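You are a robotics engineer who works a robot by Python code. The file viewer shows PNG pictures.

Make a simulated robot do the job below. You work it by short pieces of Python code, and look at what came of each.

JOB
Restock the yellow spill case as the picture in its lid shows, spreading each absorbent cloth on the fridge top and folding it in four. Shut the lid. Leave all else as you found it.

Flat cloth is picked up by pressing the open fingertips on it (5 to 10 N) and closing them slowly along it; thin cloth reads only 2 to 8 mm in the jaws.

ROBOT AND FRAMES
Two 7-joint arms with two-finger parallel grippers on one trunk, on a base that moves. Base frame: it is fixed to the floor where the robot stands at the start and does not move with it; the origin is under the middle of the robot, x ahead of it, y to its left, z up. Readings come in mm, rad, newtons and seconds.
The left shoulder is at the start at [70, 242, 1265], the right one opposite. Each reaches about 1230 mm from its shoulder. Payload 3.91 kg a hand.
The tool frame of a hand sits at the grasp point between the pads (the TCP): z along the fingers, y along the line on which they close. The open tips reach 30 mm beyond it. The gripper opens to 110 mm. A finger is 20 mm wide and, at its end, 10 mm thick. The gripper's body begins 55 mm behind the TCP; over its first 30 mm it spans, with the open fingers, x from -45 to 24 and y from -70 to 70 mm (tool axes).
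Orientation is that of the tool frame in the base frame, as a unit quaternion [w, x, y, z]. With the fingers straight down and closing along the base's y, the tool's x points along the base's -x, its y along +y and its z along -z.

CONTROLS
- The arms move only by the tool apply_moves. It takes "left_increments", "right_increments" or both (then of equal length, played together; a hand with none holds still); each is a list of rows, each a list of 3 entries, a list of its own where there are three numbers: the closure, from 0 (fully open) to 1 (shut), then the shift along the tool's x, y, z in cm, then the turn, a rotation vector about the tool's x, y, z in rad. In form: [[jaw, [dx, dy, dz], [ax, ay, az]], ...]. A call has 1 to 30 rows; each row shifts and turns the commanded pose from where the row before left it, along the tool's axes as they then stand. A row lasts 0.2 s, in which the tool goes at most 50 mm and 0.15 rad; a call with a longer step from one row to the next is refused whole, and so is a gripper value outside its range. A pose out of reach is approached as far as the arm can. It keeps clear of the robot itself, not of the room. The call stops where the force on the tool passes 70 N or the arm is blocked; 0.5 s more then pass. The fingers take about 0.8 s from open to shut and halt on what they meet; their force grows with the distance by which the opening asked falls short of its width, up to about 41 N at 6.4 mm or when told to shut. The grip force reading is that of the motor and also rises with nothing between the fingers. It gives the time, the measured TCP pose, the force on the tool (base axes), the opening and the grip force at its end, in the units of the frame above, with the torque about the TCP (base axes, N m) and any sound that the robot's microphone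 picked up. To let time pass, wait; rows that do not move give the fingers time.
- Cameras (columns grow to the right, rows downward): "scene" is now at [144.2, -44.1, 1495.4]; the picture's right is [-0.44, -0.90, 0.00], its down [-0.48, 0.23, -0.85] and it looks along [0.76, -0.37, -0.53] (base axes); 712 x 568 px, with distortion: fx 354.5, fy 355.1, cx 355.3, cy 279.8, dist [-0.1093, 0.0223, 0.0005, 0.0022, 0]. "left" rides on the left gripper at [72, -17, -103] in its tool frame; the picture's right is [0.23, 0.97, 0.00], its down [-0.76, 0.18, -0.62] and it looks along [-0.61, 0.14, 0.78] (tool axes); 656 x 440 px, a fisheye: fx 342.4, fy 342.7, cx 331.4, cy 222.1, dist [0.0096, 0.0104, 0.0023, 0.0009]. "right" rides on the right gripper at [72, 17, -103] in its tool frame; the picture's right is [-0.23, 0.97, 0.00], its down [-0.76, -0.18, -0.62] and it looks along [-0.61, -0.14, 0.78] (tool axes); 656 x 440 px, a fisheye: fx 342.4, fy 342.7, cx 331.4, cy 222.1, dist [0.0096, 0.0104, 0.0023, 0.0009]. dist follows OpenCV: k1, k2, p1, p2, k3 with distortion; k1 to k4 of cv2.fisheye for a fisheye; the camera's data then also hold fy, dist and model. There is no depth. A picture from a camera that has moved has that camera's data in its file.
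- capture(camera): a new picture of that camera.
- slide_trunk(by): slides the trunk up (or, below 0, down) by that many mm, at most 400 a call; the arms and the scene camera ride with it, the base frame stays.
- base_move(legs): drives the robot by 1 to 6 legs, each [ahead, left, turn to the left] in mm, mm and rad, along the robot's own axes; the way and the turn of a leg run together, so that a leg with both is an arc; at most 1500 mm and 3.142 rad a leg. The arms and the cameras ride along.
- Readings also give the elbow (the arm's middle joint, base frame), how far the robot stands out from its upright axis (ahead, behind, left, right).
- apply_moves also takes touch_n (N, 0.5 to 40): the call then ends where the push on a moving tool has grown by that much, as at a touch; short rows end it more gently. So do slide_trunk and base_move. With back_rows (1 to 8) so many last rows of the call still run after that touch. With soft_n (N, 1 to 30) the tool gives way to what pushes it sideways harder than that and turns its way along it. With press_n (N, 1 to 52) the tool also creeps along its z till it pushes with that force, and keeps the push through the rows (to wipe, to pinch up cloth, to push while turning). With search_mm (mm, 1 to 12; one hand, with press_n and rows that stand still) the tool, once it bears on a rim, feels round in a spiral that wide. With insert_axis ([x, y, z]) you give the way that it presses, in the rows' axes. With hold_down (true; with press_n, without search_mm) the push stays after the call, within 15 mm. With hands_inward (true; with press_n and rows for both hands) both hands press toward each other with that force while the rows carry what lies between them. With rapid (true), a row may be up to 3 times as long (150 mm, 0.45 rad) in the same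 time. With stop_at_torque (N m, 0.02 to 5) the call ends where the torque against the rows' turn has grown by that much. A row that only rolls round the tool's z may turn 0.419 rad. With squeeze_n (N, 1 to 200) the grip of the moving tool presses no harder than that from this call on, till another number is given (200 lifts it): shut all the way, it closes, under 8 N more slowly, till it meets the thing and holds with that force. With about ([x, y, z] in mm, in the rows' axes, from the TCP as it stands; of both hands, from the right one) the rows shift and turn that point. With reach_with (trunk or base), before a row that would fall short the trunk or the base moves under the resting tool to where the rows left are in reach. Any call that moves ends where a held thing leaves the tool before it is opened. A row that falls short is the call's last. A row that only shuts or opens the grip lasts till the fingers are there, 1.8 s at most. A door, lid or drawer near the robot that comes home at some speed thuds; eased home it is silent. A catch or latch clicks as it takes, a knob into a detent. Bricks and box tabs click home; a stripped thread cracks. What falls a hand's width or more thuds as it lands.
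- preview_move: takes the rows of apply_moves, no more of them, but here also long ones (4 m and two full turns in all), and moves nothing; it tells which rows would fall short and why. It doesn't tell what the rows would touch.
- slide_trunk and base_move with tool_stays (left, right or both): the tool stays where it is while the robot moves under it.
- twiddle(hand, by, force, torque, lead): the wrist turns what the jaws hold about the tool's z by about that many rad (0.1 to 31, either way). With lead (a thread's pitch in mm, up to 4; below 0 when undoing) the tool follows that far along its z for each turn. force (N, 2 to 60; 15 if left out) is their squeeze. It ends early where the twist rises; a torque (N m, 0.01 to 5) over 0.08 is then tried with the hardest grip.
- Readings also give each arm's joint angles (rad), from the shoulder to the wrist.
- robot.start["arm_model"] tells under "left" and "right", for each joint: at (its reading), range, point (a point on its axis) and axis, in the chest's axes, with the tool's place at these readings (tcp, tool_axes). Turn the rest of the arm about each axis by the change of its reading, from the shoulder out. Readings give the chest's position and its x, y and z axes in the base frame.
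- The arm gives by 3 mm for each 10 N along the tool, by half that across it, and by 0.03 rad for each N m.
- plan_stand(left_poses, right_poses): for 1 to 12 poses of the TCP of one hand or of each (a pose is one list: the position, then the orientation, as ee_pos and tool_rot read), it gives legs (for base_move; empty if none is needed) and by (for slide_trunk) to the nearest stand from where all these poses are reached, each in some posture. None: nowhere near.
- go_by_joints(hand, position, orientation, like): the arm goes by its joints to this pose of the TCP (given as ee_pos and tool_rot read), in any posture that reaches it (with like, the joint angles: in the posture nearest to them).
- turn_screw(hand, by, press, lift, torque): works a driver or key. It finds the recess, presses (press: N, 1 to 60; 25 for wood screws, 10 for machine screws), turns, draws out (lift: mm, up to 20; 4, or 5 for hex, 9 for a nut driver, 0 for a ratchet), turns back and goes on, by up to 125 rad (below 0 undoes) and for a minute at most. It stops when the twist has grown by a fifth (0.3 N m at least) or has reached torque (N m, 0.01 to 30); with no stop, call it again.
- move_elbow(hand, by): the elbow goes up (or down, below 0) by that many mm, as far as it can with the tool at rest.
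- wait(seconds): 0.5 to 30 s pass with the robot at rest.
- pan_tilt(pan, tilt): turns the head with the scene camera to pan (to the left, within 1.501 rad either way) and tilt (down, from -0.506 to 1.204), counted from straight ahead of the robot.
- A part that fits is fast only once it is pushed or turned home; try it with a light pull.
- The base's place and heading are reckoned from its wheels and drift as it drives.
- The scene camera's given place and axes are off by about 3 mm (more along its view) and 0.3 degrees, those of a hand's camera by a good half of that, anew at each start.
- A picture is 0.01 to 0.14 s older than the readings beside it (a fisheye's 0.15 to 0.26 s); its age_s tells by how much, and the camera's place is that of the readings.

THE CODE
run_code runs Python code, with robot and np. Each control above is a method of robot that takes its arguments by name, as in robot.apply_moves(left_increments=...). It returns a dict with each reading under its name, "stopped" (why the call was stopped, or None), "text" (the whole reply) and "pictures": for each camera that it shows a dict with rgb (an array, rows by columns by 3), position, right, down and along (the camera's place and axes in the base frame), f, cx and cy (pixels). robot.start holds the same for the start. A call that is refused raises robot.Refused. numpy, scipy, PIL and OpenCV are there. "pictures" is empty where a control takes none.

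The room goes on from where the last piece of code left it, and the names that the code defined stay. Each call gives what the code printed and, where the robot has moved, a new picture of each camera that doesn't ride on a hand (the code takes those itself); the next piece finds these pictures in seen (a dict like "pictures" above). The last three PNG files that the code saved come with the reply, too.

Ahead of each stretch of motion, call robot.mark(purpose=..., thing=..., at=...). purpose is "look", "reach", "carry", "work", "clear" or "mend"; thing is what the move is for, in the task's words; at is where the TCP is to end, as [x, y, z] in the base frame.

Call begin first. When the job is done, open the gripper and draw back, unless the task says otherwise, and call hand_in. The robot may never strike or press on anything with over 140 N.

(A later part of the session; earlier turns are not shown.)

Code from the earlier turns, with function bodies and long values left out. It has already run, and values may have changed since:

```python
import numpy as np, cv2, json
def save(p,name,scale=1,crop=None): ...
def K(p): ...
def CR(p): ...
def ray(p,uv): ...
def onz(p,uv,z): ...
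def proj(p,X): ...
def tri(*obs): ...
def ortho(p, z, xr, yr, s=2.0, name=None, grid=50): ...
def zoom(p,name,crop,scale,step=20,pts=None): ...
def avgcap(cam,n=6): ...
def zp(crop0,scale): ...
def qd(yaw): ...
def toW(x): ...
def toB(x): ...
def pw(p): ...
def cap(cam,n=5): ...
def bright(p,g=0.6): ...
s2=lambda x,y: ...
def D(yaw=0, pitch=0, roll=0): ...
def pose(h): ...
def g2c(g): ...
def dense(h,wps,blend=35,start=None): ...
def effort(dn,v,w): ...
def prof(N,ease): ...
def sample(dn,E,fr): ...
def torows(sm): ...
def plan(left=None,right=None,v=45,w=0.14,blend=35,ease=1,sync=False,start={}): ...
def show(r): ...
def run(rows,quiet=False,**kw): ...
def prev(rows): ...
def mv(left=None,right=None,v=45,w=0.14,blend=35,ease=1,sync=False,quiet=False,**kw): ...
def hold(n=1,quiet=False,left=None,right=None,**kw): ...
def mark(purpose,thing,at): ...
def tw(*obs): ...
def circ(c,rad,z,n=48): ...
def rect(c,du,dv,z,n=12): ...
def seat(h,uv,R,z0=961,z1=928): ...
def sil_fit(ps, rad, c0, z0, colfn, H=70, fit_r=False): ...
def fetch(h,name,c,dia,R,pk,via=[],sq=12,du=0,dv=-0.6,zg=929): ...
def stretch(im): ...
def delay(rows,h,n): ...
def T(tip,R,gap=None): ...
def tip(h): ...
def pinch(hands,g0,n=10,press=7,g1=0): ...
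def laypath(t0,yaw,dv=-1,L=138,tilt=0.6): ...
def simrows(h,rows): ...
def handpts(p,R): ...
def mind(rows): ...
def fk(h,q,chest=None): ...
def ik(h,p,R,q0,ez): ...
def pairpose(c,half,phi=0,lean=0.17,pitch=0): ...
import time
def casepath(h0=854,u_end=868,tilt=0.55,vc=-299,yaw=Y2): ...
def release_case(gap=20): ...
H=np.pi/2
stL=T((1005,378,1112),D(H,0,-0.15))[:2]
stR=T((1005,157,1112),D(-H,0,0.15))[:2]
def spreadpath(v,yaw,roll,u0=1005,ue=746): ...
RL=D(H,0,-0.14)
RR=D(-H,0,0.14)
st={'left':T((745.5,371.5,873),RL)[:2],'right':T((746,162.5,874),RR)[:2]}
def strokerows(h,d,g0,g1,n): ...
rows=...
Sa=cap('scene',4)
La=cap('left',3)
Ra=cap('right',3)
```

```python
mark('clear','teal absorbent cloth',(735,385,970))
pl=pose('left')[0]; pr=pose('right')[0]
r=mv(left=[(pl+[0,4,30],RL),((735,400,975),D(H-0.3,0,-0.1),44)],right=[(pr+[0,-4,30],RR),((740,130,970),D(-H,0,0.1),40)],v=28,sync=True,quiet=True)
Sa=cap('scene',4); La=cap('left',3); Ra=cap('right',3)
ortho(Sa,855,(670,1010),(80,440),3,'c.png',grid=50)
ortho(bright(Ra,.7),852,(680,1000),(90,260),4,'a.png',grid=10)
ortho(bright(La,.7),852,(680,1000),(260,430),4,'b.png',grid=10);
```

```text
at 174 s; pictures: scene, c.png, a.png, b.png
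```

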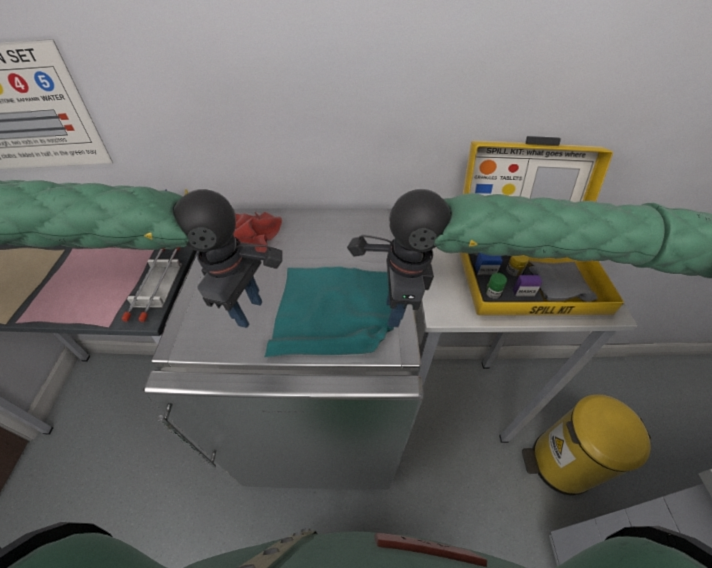

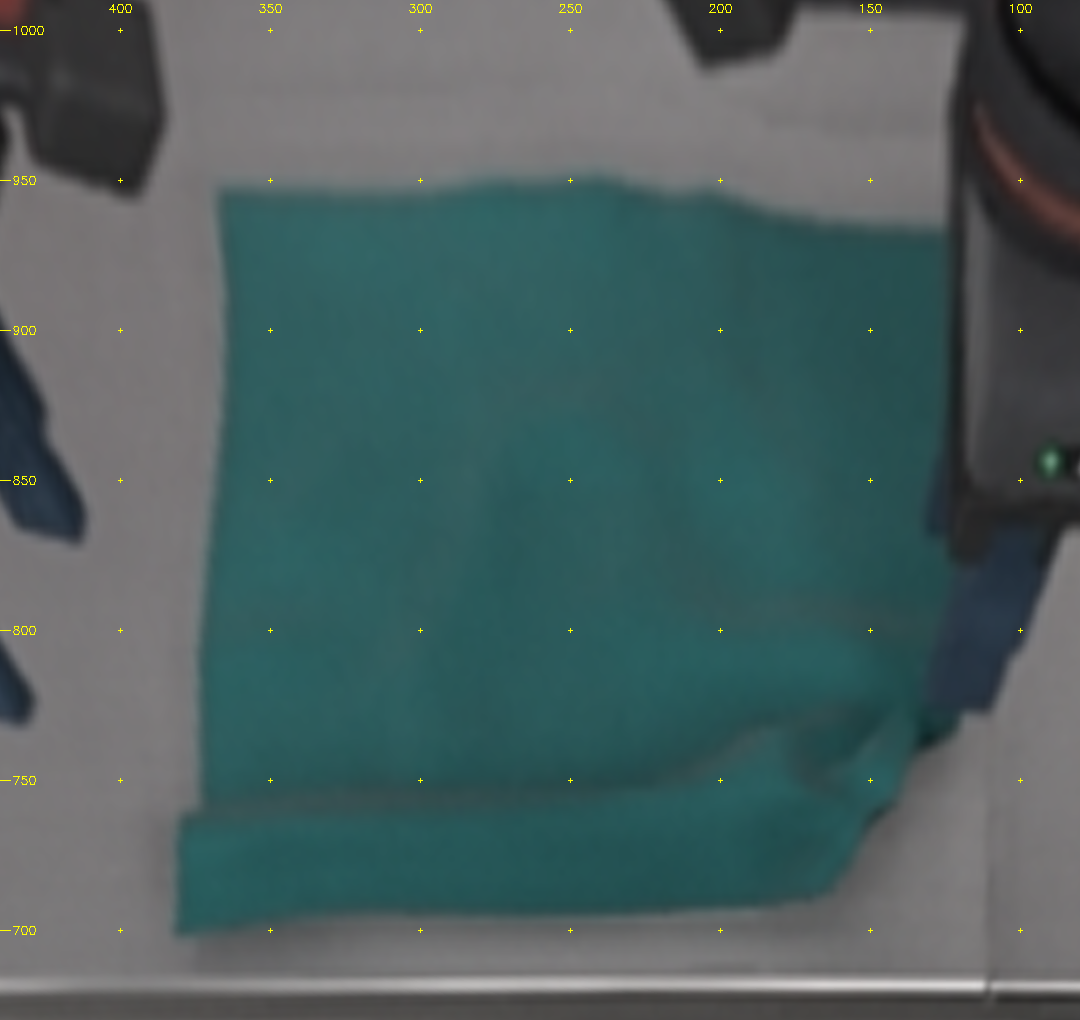

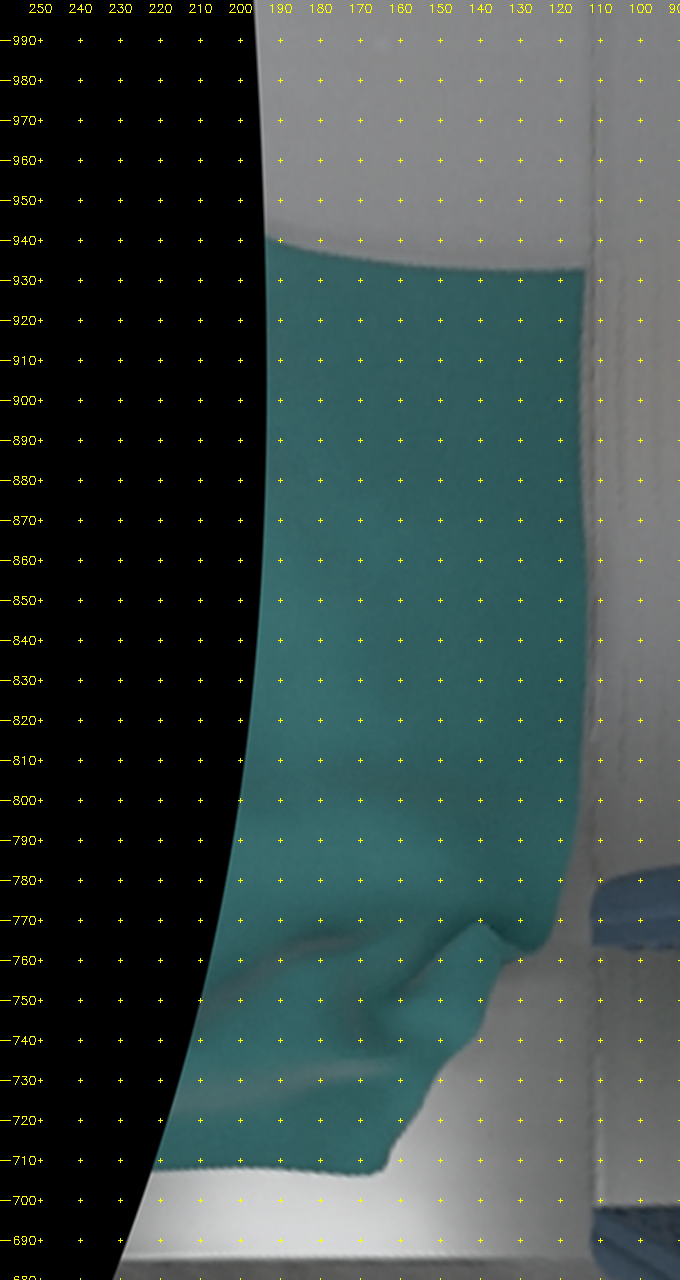

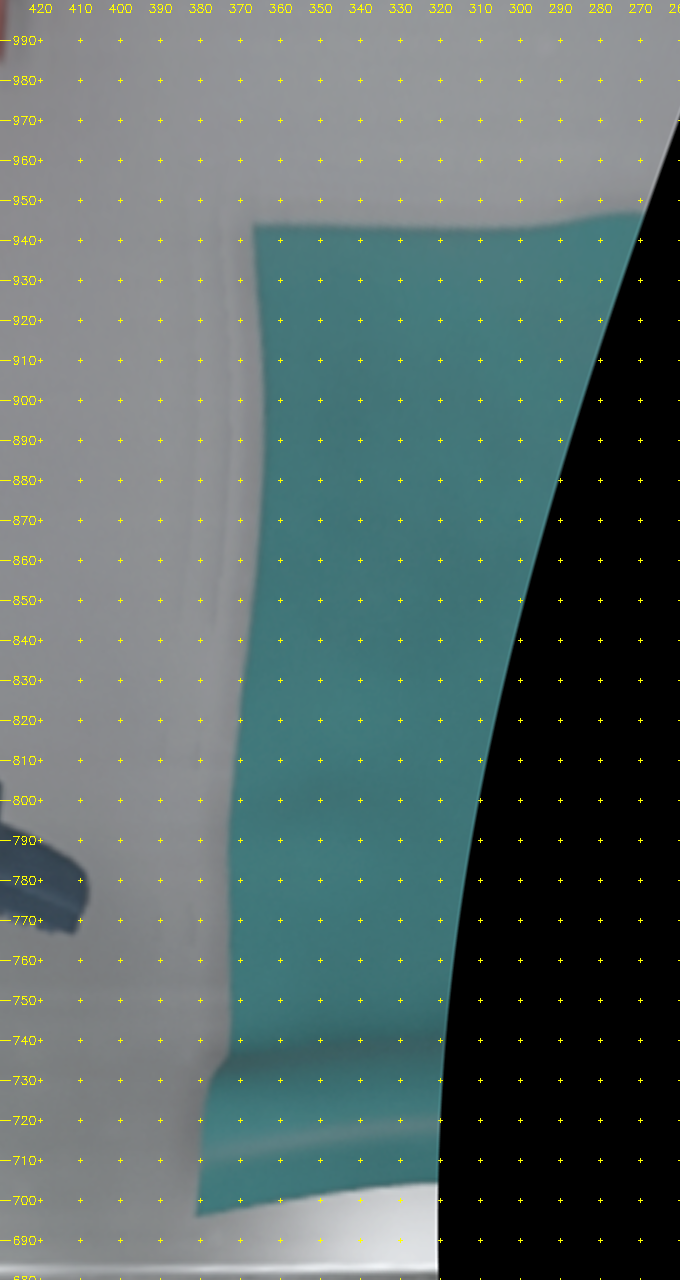

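```python
Ra=cap('right',8); La=cap('left',8); Sa=cap('scene',10)
zoom(bright(Ra,.6),'a.png',(220,0,460,180),5); zoom(bright(La,.6),'b.png',(250,0,520,160),5); zoom(bright(Sa,.7),'c.png',(255,255,415,370),8)
m=lambda p,z:ortho(p,z,(670,1010),(80,440),1)
im=m(Sa,855).astype(int); print('teal area seen',((im[...,1]-im[...,0])>25).sum())
```

```text
teal area seen 56178
at 174 s; pictures: a.png, b.png, c.png
```

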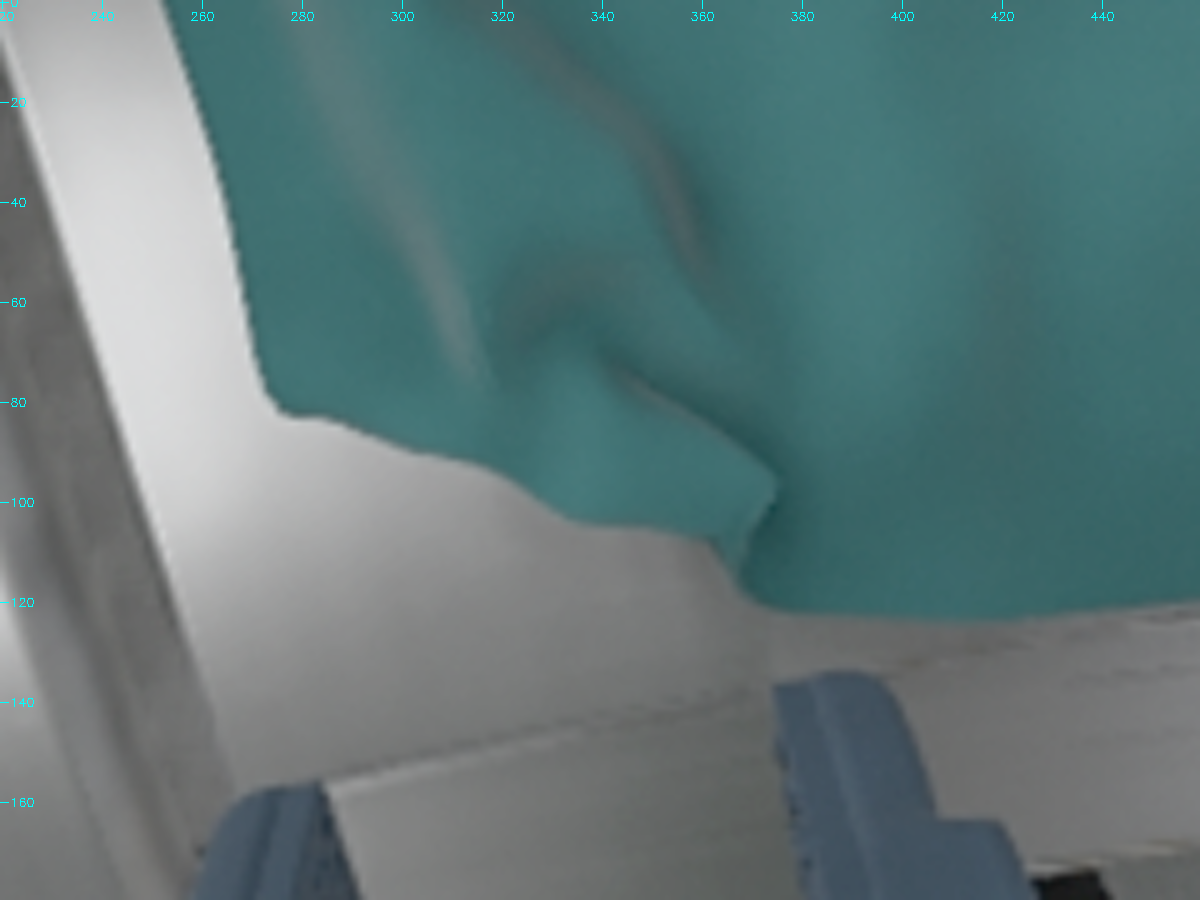

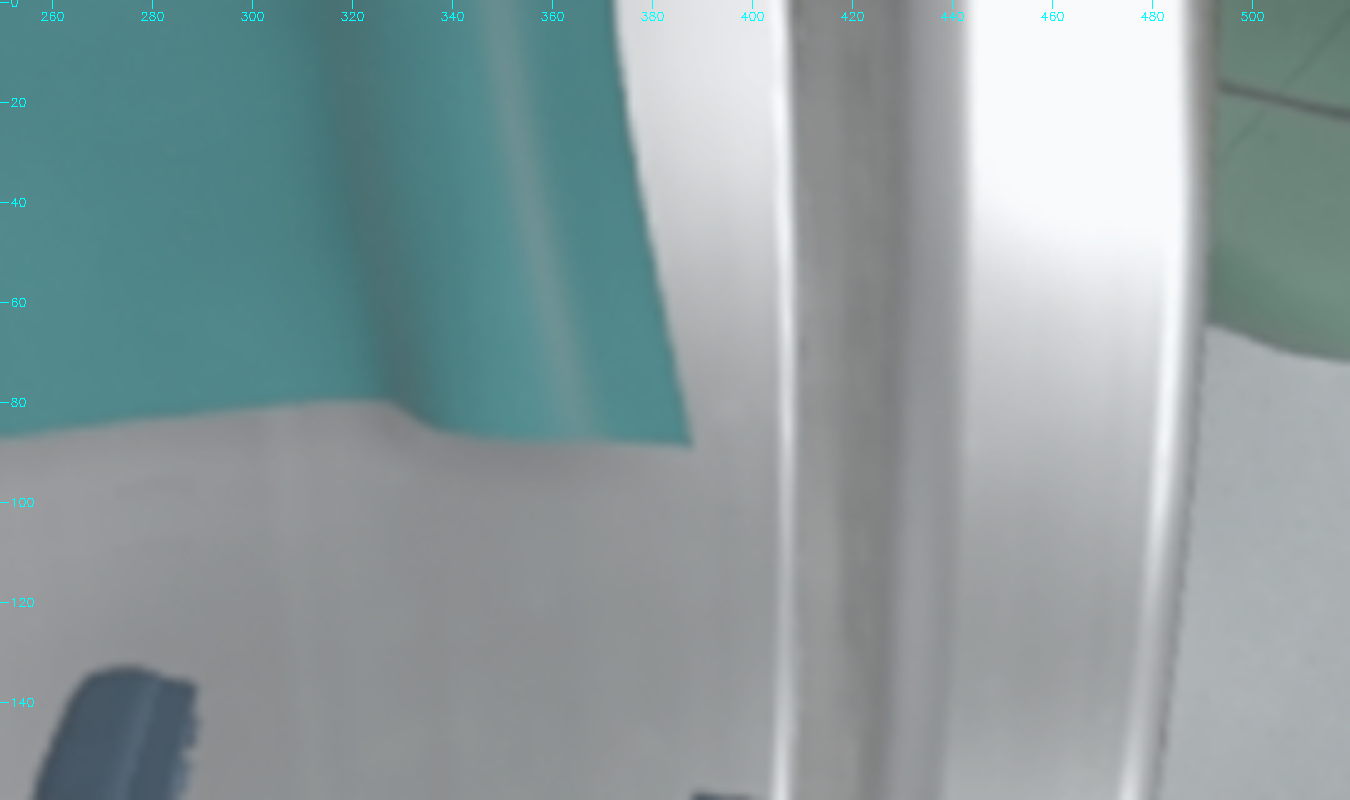

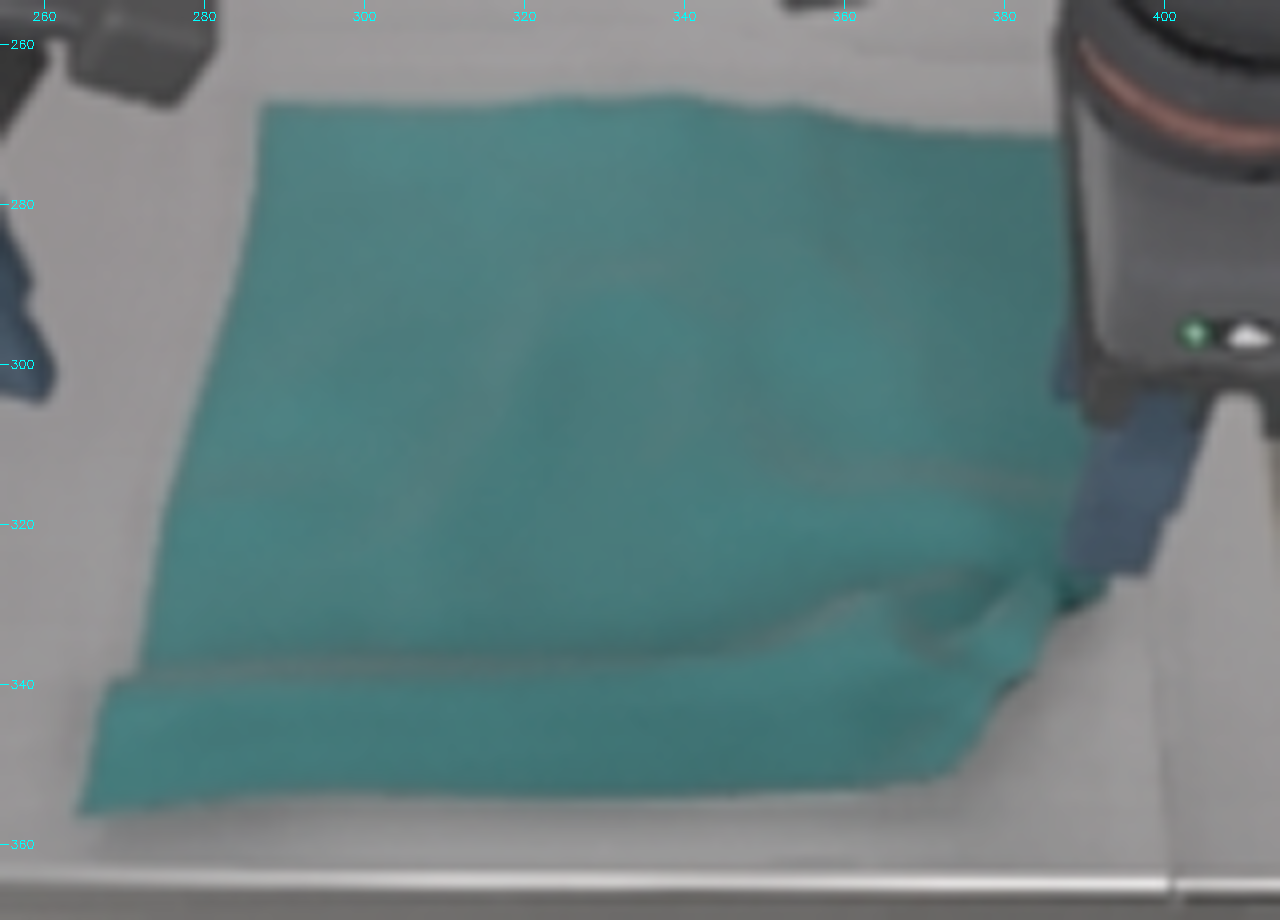

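```python
mark('mend','teal absorbent cloth, tucked corner',(716,352,882))
rl=plan(left=[((718,356,945),D(-0.03),34),((716,352,905),)],v=35,blend=25)
rr=plan(right=[((900,200,975),D(-0.8),34),((929,335,955),D(-0.03),34),((929.5,338,905),)],v=38,blend=40)
rows=delay({**rl,**rr},'right',0); print(mind(rows)); prev(rows)
r=run(rows)
La=cap('left',3); Ra=cap('right',3)
ortho(bright(La,.7),853,(680,790),(290,410),6,'a.png',grid=10)
ortho(bright(Ra,.7),853,(860,970),(280,400),6,'b.png',grid=10);
```

```text
[109, 99, 93, 79, 79, 77, 60, 50, 52, 67, 79, 79, 74, 74]
14 rows: every row is in reach
t 176.8 stopped: None
  left [716.  352.5 904.8] rot [-0.004 -0.002 -0.033] F [-0.1  0.2  0.4] gap 33.3 grip 0.0 q [ 1.66  0.82 -2.07  2.34 -1.85  1.22 -1.62] elb [ 658.  816. 1282.]
  right [929.6 338.6 904.9] rot [ 0.     0.    -0.033] F [ 0.4 -0.5 -0.1] gap 35.9 grip 0.0 q [ 1.39  0.26 -1.65  1.62 -1.76  1.45 -1.72] elb [ 793. -144. 1166.]
  > left joints allow a turn about the tool's z of: [1.396, -4.712]
  > right joints allow a turn about the tool's z of: [5.061, -1.222]
at 177 s; pictures: scene, a.png, b.png
```

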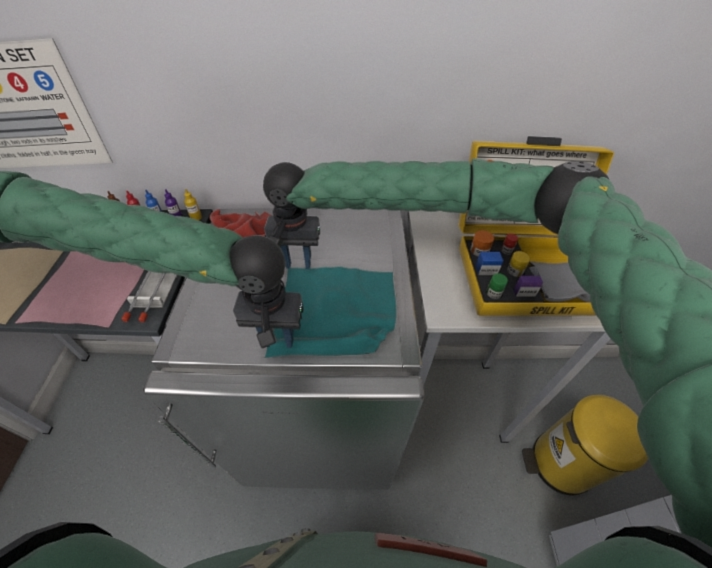

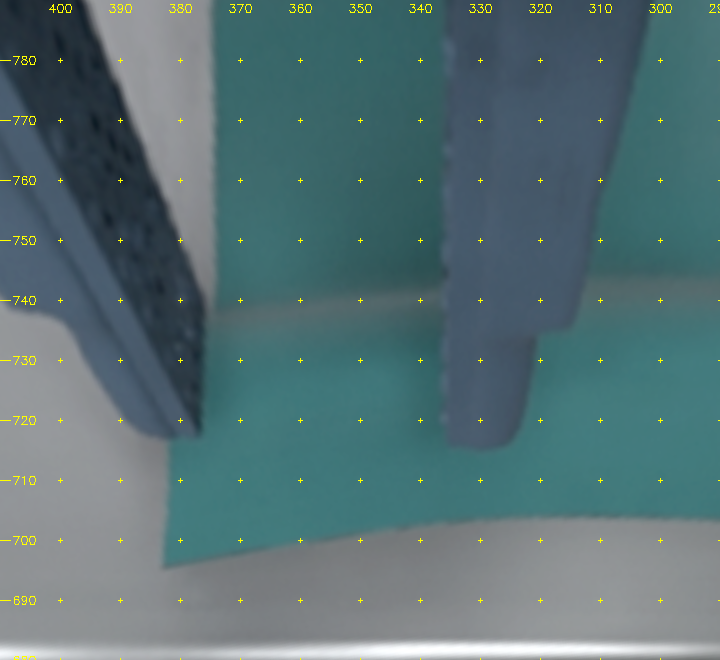

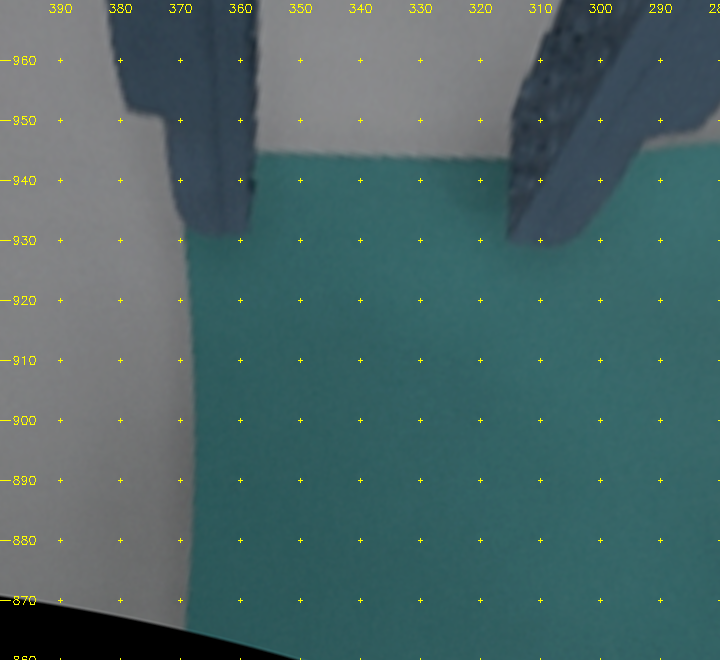

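```python
mark('mend','teal absorbent cloth, tucked corner',(716,352,882))
r=mv(left=[((716,352.5,885),D(-0.03),34)],right=[((929.5,340,885),D(-0.03),35)],v=20,quiet=True)
r=hold(3,left=34,right=35,press_n=7,quiet=True)
r=pinch(['left','right'],34,n=7)
ok=all(1.5<r[h+'_finger_gap']<8 for h in('left','right'))
if ok:
    mark('mend','teal absorbent cloth, tucked corner',(722,235,1145))
    rows=plan(left=[T((718,335,930),D(-0.03),0),T((724,265,1060),D(0)),T((725,235,1118),D(0))],right=[T((932,327,930),D(-0.03),0),T((939,263,1060),D(0)),T((940,235,1118),D(0))],v=28,ease=2,sync=True)
    prev(rows); r=run(rows); time.sleep(1.5)
    Sa=cap('scene',3); La=cap('left',2); Ra=cap('right',2)
    zoom(bright(Sa,.8),'c.png',(250,80,450,360),4); save(bright(La,.7),'a.png',1.5); save(bright(Ra,.7),'b.png',1.5)
```

```text
t 183.3 stopped: None
  left [716.3 351.9 881.6] rot [ 0.002  0.004 -0.031] F [-0.7  1.1  7.6] gap 2.3 grip 41.2 q [ 1.62  0.81 -2.08  2.31 -1.88  1.21 -1.62] elb [ 663.  810. 1266.]
  right [929.6 340.6 881.9] rot [ 0.     0.    -0.025] F [-0.1 -0.   5.2] gap 2.2 grip 40.9 q [ 1.37  0.25 -1.66  1.6  -1.78  1.43 -1.74] elb [ 790. -140. 1154.]
  > left joints allow a turn about the tool's z of: [1.396, -4.712]
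  > right joints allow a turn about the tool's z of: [5.061, -1.222]
13 rows: every row is in reach
t 187.1 stopped: None
  left [ 724.   234.9 1145. ] rot [-0.004  0.002  0.003] F [-0.1  0.1  0.4] gap 2.3 grip 41.1 q [ 1.93  0.62 -1.77  2.3  -1.34  1.39 -1.52] elb [ 698.  729. 1420.]
  right [ 939.   234.  1144.6] rot [-0.002 -0.002 -0.007] F [ 0.3 -0.3 -0.2] gap 2.2 grip 41.2 q [ 1.62  0.44 -1.48  1.77 -1.52  1.67 -1.8 ] elb [ 773. -240. 1290.]
  > left joints allow a turn about the tool's z of: [1.396, -5.061]
  > right joints allow a turn about the tool's z of: [4.887, -1.047]
at 190 s; pictures: scene, c.png, a.png, b.png
```

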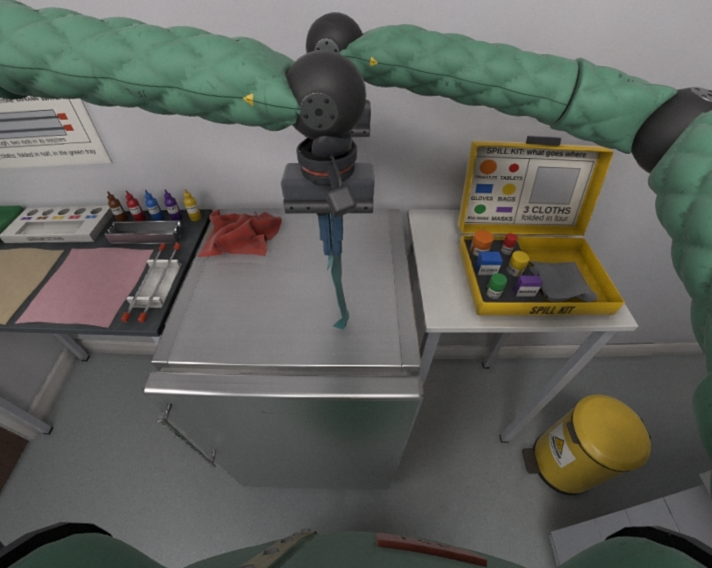

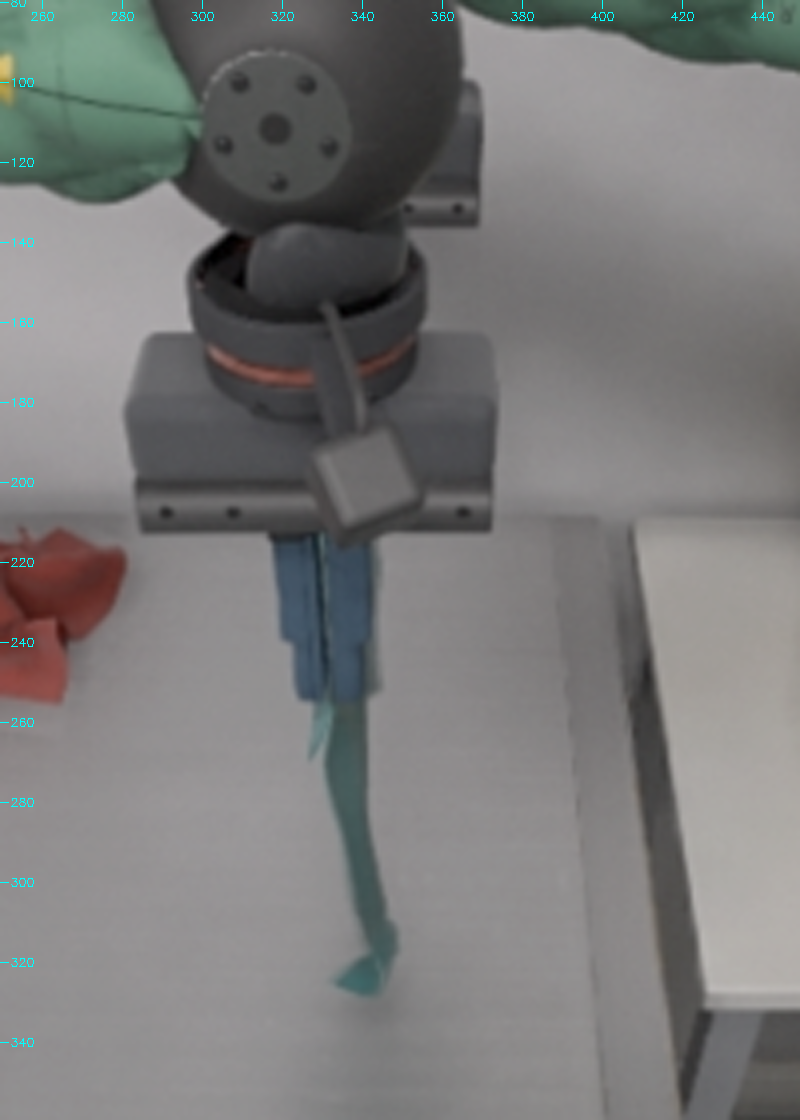

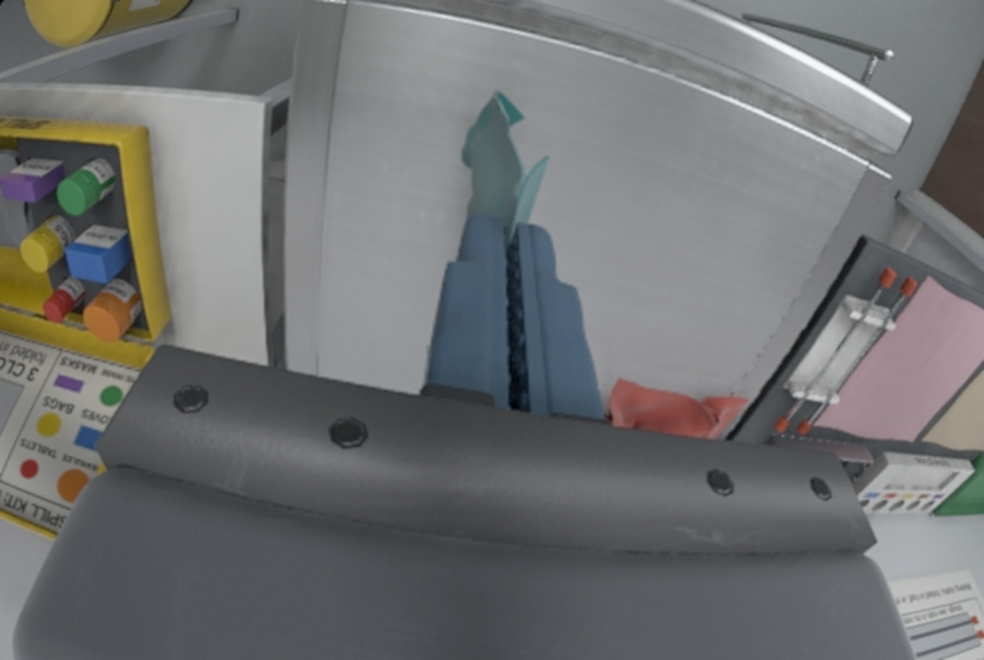

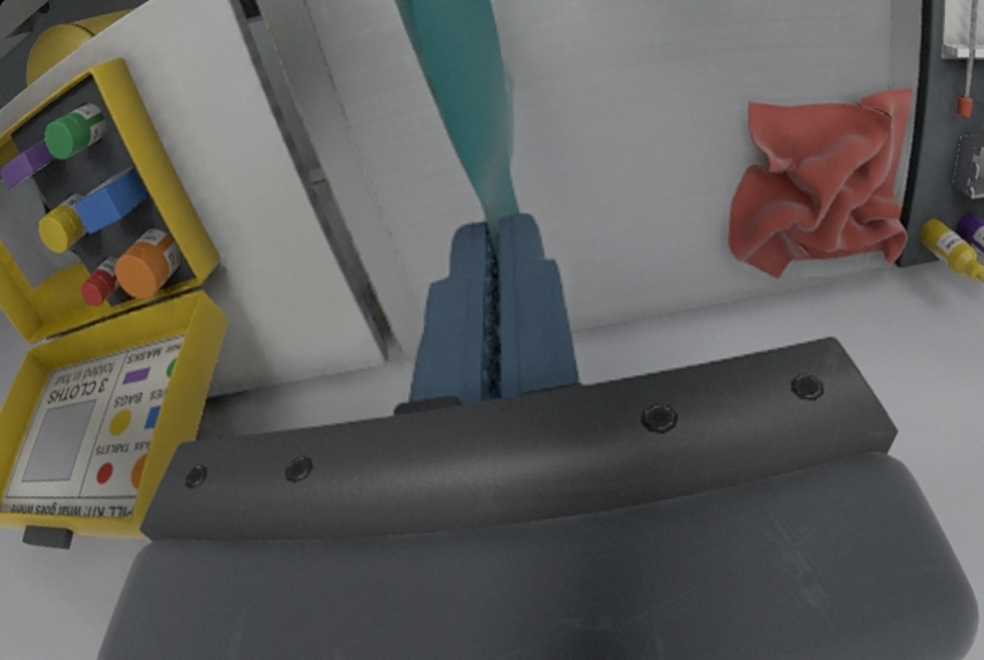

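```python
e=zp((250,80),4); l15=lambda x,y:(x/1.5-.5,y/1.5-.5)
print('tip',tri((Sa,e(333,982)),(La,l15(524,118))),'lowest',tri((Sa,e(378,996)),(La,l15(498,90))),'bulge',tri((Sa,e(398,940)),(La,l15(461,155))))
print('flap',tri((Sa,e(309,761)),(La,l15(549,156))),tip('left'))
zoom(bright(Sa,.8),'c.png',(315,290,365,340),16,step=10); zoom(bright(La,.7),'a.png',(290,45,380,150),9,step=10)
```

```text
tip (array([728.8, 247.2, 924.4]), [5.2, 5.2]) lowest (array([713.1, 226. , 935.1]), [5.7, 5.7]) bulge (array([772.2, 215.7, 898.2]), [3.2, 3.2])
flap (array([ 694.8,  241.4, 1107.7]), [0.8, 0.8]) [ 723.95166174  234.77442346 1115.00029988]
at 190 s; pictures: c.png, a.png
```

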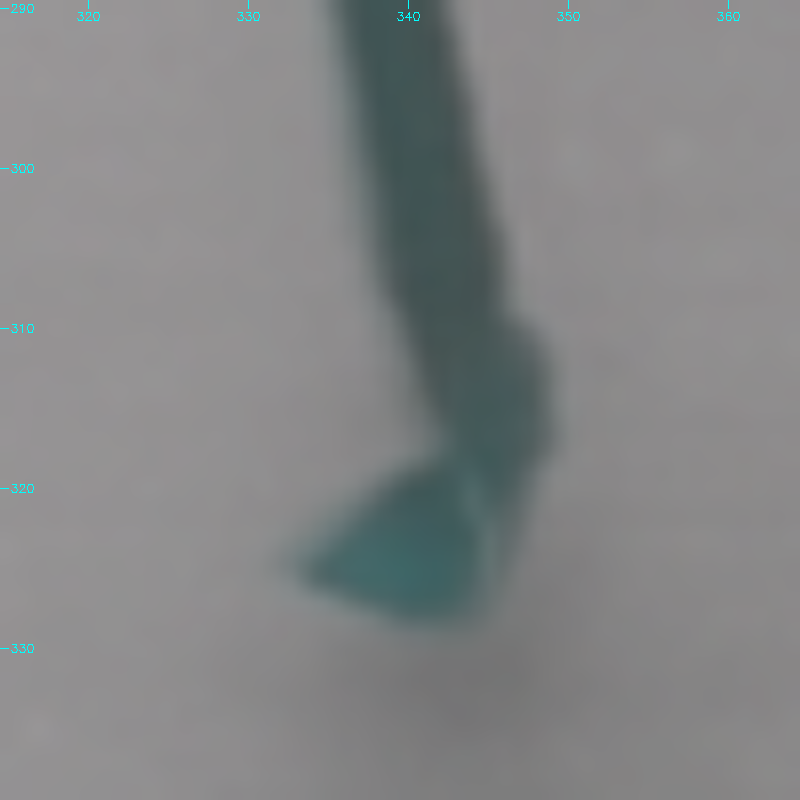

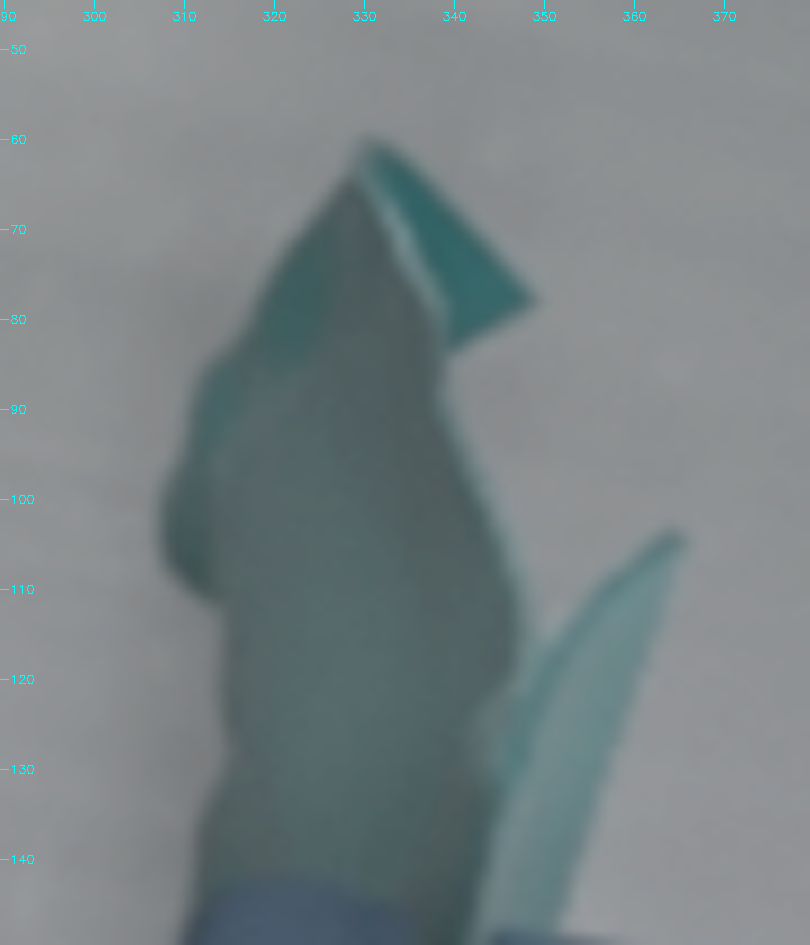

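```python
def both(vh,ul=725,ur=939.5,R=D(0)):
    return dict(left=[T((ul,v,850+h),R,0) for v,h in vh],right=[T((ur,v,850+h),R,0) for v,h in vh])
mark('mend','teal absorbent cloth, tucked corner',(725,0,1115))
rows=plan(**both([(40,268),(0,236)]),v=26,ease=3,sync=True); prev(rows); r=run(rows,quiet=True)
rows=plan(**both([(8,212),(48,166),(75,160)]),v=16,ease=1,sync=True); r=run(rows)
Sa=cap('scene',3); La=cap('left',2)
zoom(bright(Sa,.8),'c.png',(360,200,500,380),6); save(bright(La,.7),'a.png',1.5)
```

```text
13 rows: every row is in reach
t 195.5 stopped: None
  left [ 724.7   74.2 1040.1] rot [ 0.004 -0.002  0.005] F [0.5 0.2 0.4] gap 2.3 grip 41.5 q [ 1.82  0.26 -1.85  2.12 -1.48  1.27 -1.33] elb [ 784.  549. 1383.]
  right [ 938.4   75.9 1040.8] rot [ 0.002  0.    -0.001] F [ 0.5 -0.4 -0.4] gap 2.2 grip 41.3 q [ 1.5   0.71 -1.52  1.89 -1.63  1.58 -1.96] elb [ 701. -369. 1234.]
  > left joints allow a turn about the tool's z of: [1.571, -4.887]
  > right joints allow a turn about the tool's z of: [4.887, -0.873]
at 196 s; pictures: scene, c.png, a.png
```

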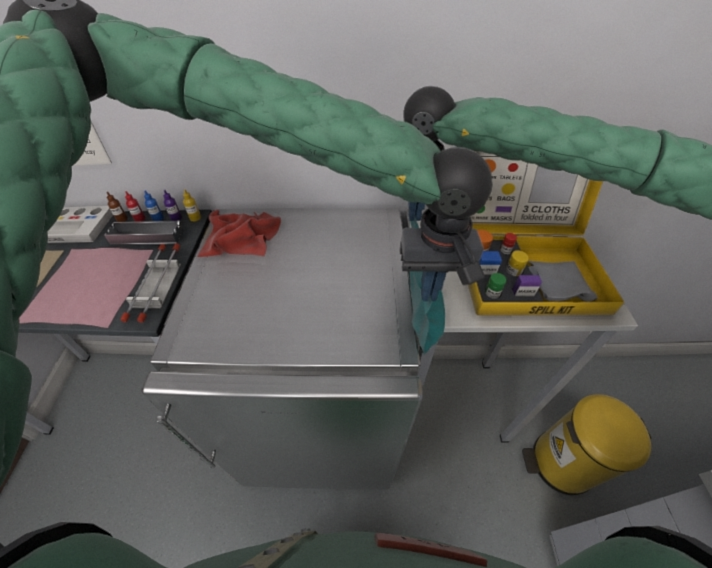

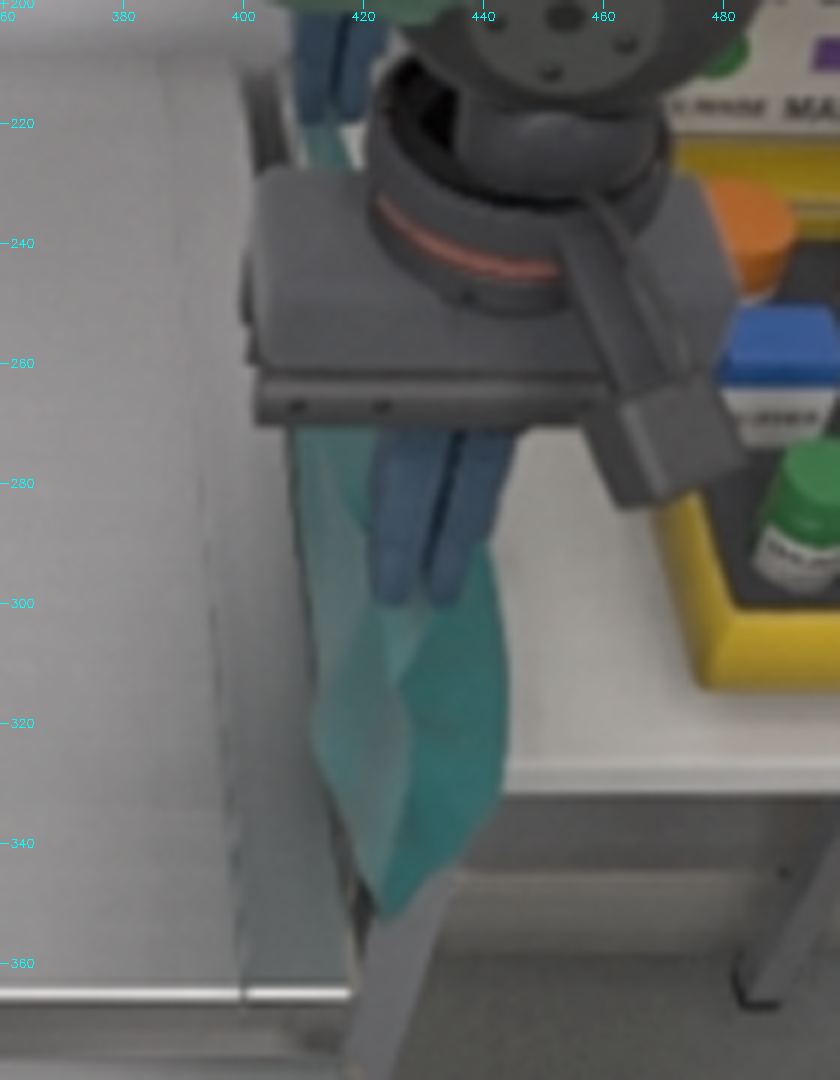

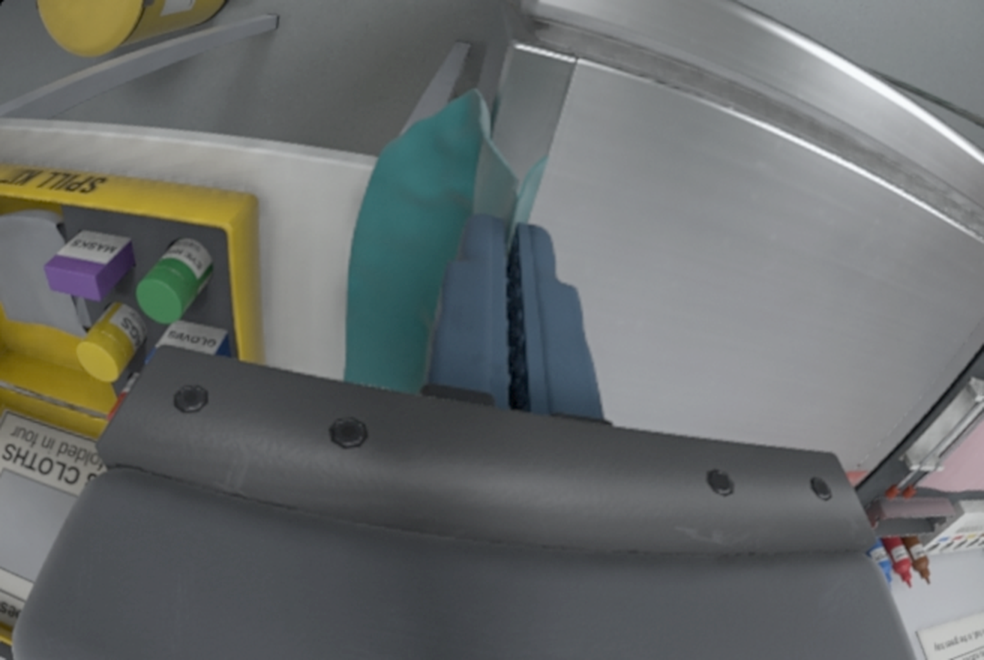

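```python
mark('mend','teal absorbent cloth, tucked corner',(725,450,904))
rows=plan(**both([(135,128),(215,85),(330,48),(450,24)]),v=24,ease=2,sync=True); r=run(rows)
Sa=cap('scene',4); La=cap('left',3); Ra=cap('right',3)
ortho(Sa,855,(670,1010),(160,520),3,'c.png',grid=50); save(bright(La,.7),'a.png',1.5); save(bright(Ra,.7),'b.png',1.5)
```

```text
t 201.1 stopped: None
  left [726.8 450.3 903.1] rot [ 0.     0.    -0.003] F [-0.2  0.2  0.2] gap 2.3 grip 41.1 q [ 1.72  1.02 -2.15  2.33 -1.84  1.2  -1.81] elb [ 574.  886. 1291.]
  right [938.6 450.4 904.4] rot [0.    0.    0.001] F [ 0.4 -0.7 -0.1] gap 2.2 grip 41.4 q [ 1.37  0.05 -1.62  1.42 -1.77  1.48 -1.76] elb [ 799.  -35. 1153.]
  > left joints allow a turn about the tool's z of: [1.222, -4.887]
  > right joints allow a turn about the tool's z of: [5.061, -1.222]
at 201 s; pictures: scene, c.png, a.png, b.png
```

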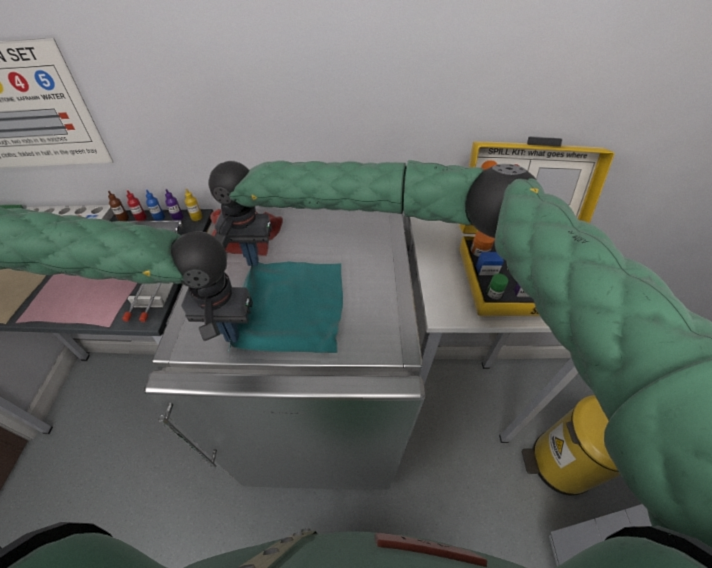

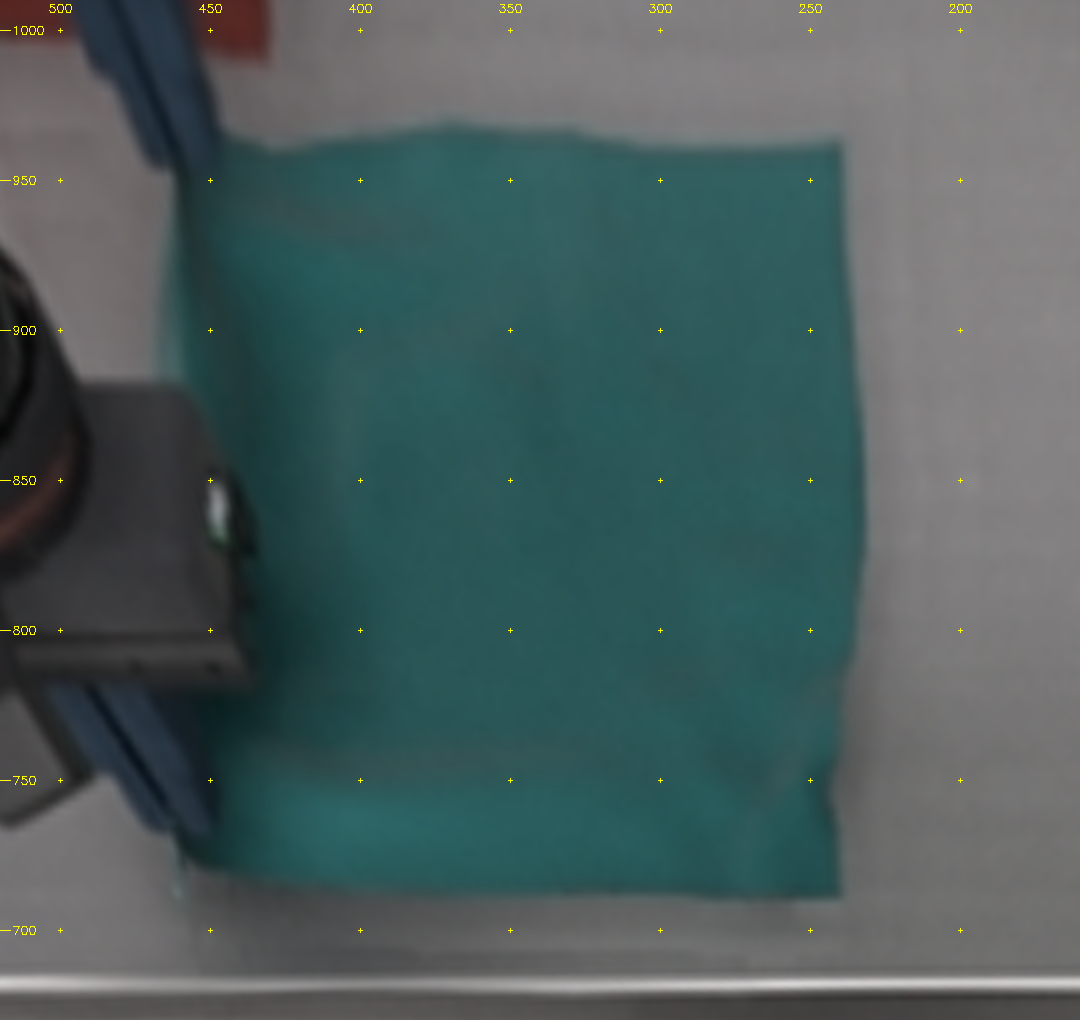

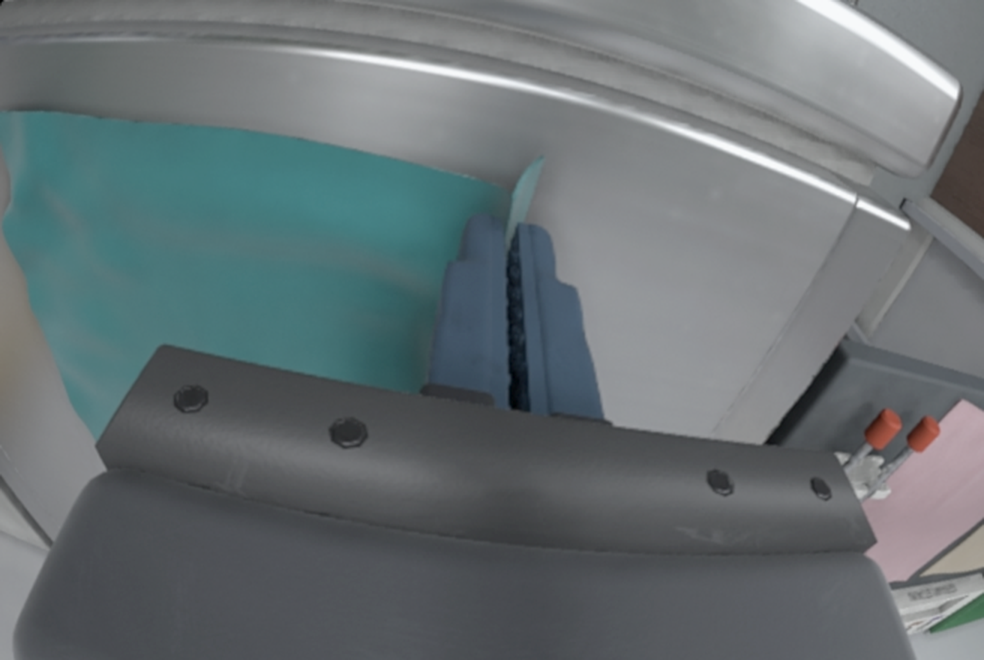

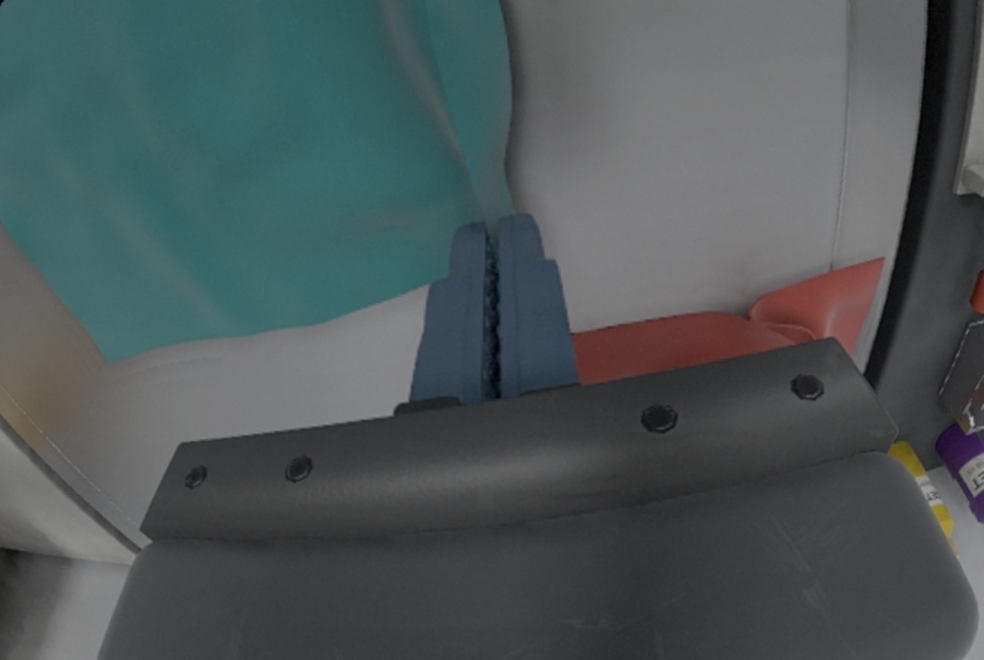

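```python
mark('work','teal absorbent cloth, spreading',(725,468,882))
r=run(plan(**both([(447,15),(437,4)]),v=8,ease=1,sync=True,blend=6),quiet=True)
rows={'left':[[1,[0,0,0],[0,0,0]]]*2+strokerows('left',(-3,31,0),3,43,8),'right':[[1,[0,0,0],[0,0,0]]]*2+strokerows('right',(3,31,0),3,43,8)}
r=run(rows,press_n=6)
mark('reach','teal absorbent cloth, first fold',(726,370,950))
pl=pose('left')[0]; pr=pose('right')[0]
r=mv(left=[(pl+[0,0,45],D(0)),((726,372,955),D(0),46)],right=[(pr+[0,0,45],D(0)),((946,372,955),D(0),46)],v=30,sync=True,quiet=True)
Sa=cap('scene',4); La=cap('left',3); Ra=cap('right',3)
ortho(Sa,855,(670,1010),(200,540),3,'c.png',grid=50)
ortho(bright(La,.7),852,(680,880),(210,530),3,'a.png',grid=10*5)
ortho(bright(Ra,.7),852,(860,1060),(210,530),3,'b.png',grid=10*5);
```

```text
t 204.8 stopped: None
  left [722.3 467.8 882.7] rot [-0.004  0.004 -0.005] F [ 0.5 -1.2  5.3] gap 42.4 grip 0.1 q [ 1.69  1.05 -2.16  2.32 -1.87  1.18 -1.84] elb [ 560.  896. 1278.]
  right [942.4 467.4 883.2] rot [ 0.002  0.006 -0.001] F [-0.6 -1.8  6.5] gap 42.7 grip 0.0 q [ 1.35  0.02 -1.63  1.36 -1.78  1.46 -1.78] elb [ 796.  -15. 1142.]
  > left joints allow a turn about the tool's z of: [1.222, -4.887]
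  > right joints allow a turn about the tool's z of: [5.236, -1.222]
at 206 s; pictures: scene, c.png, a.png, b.png
```

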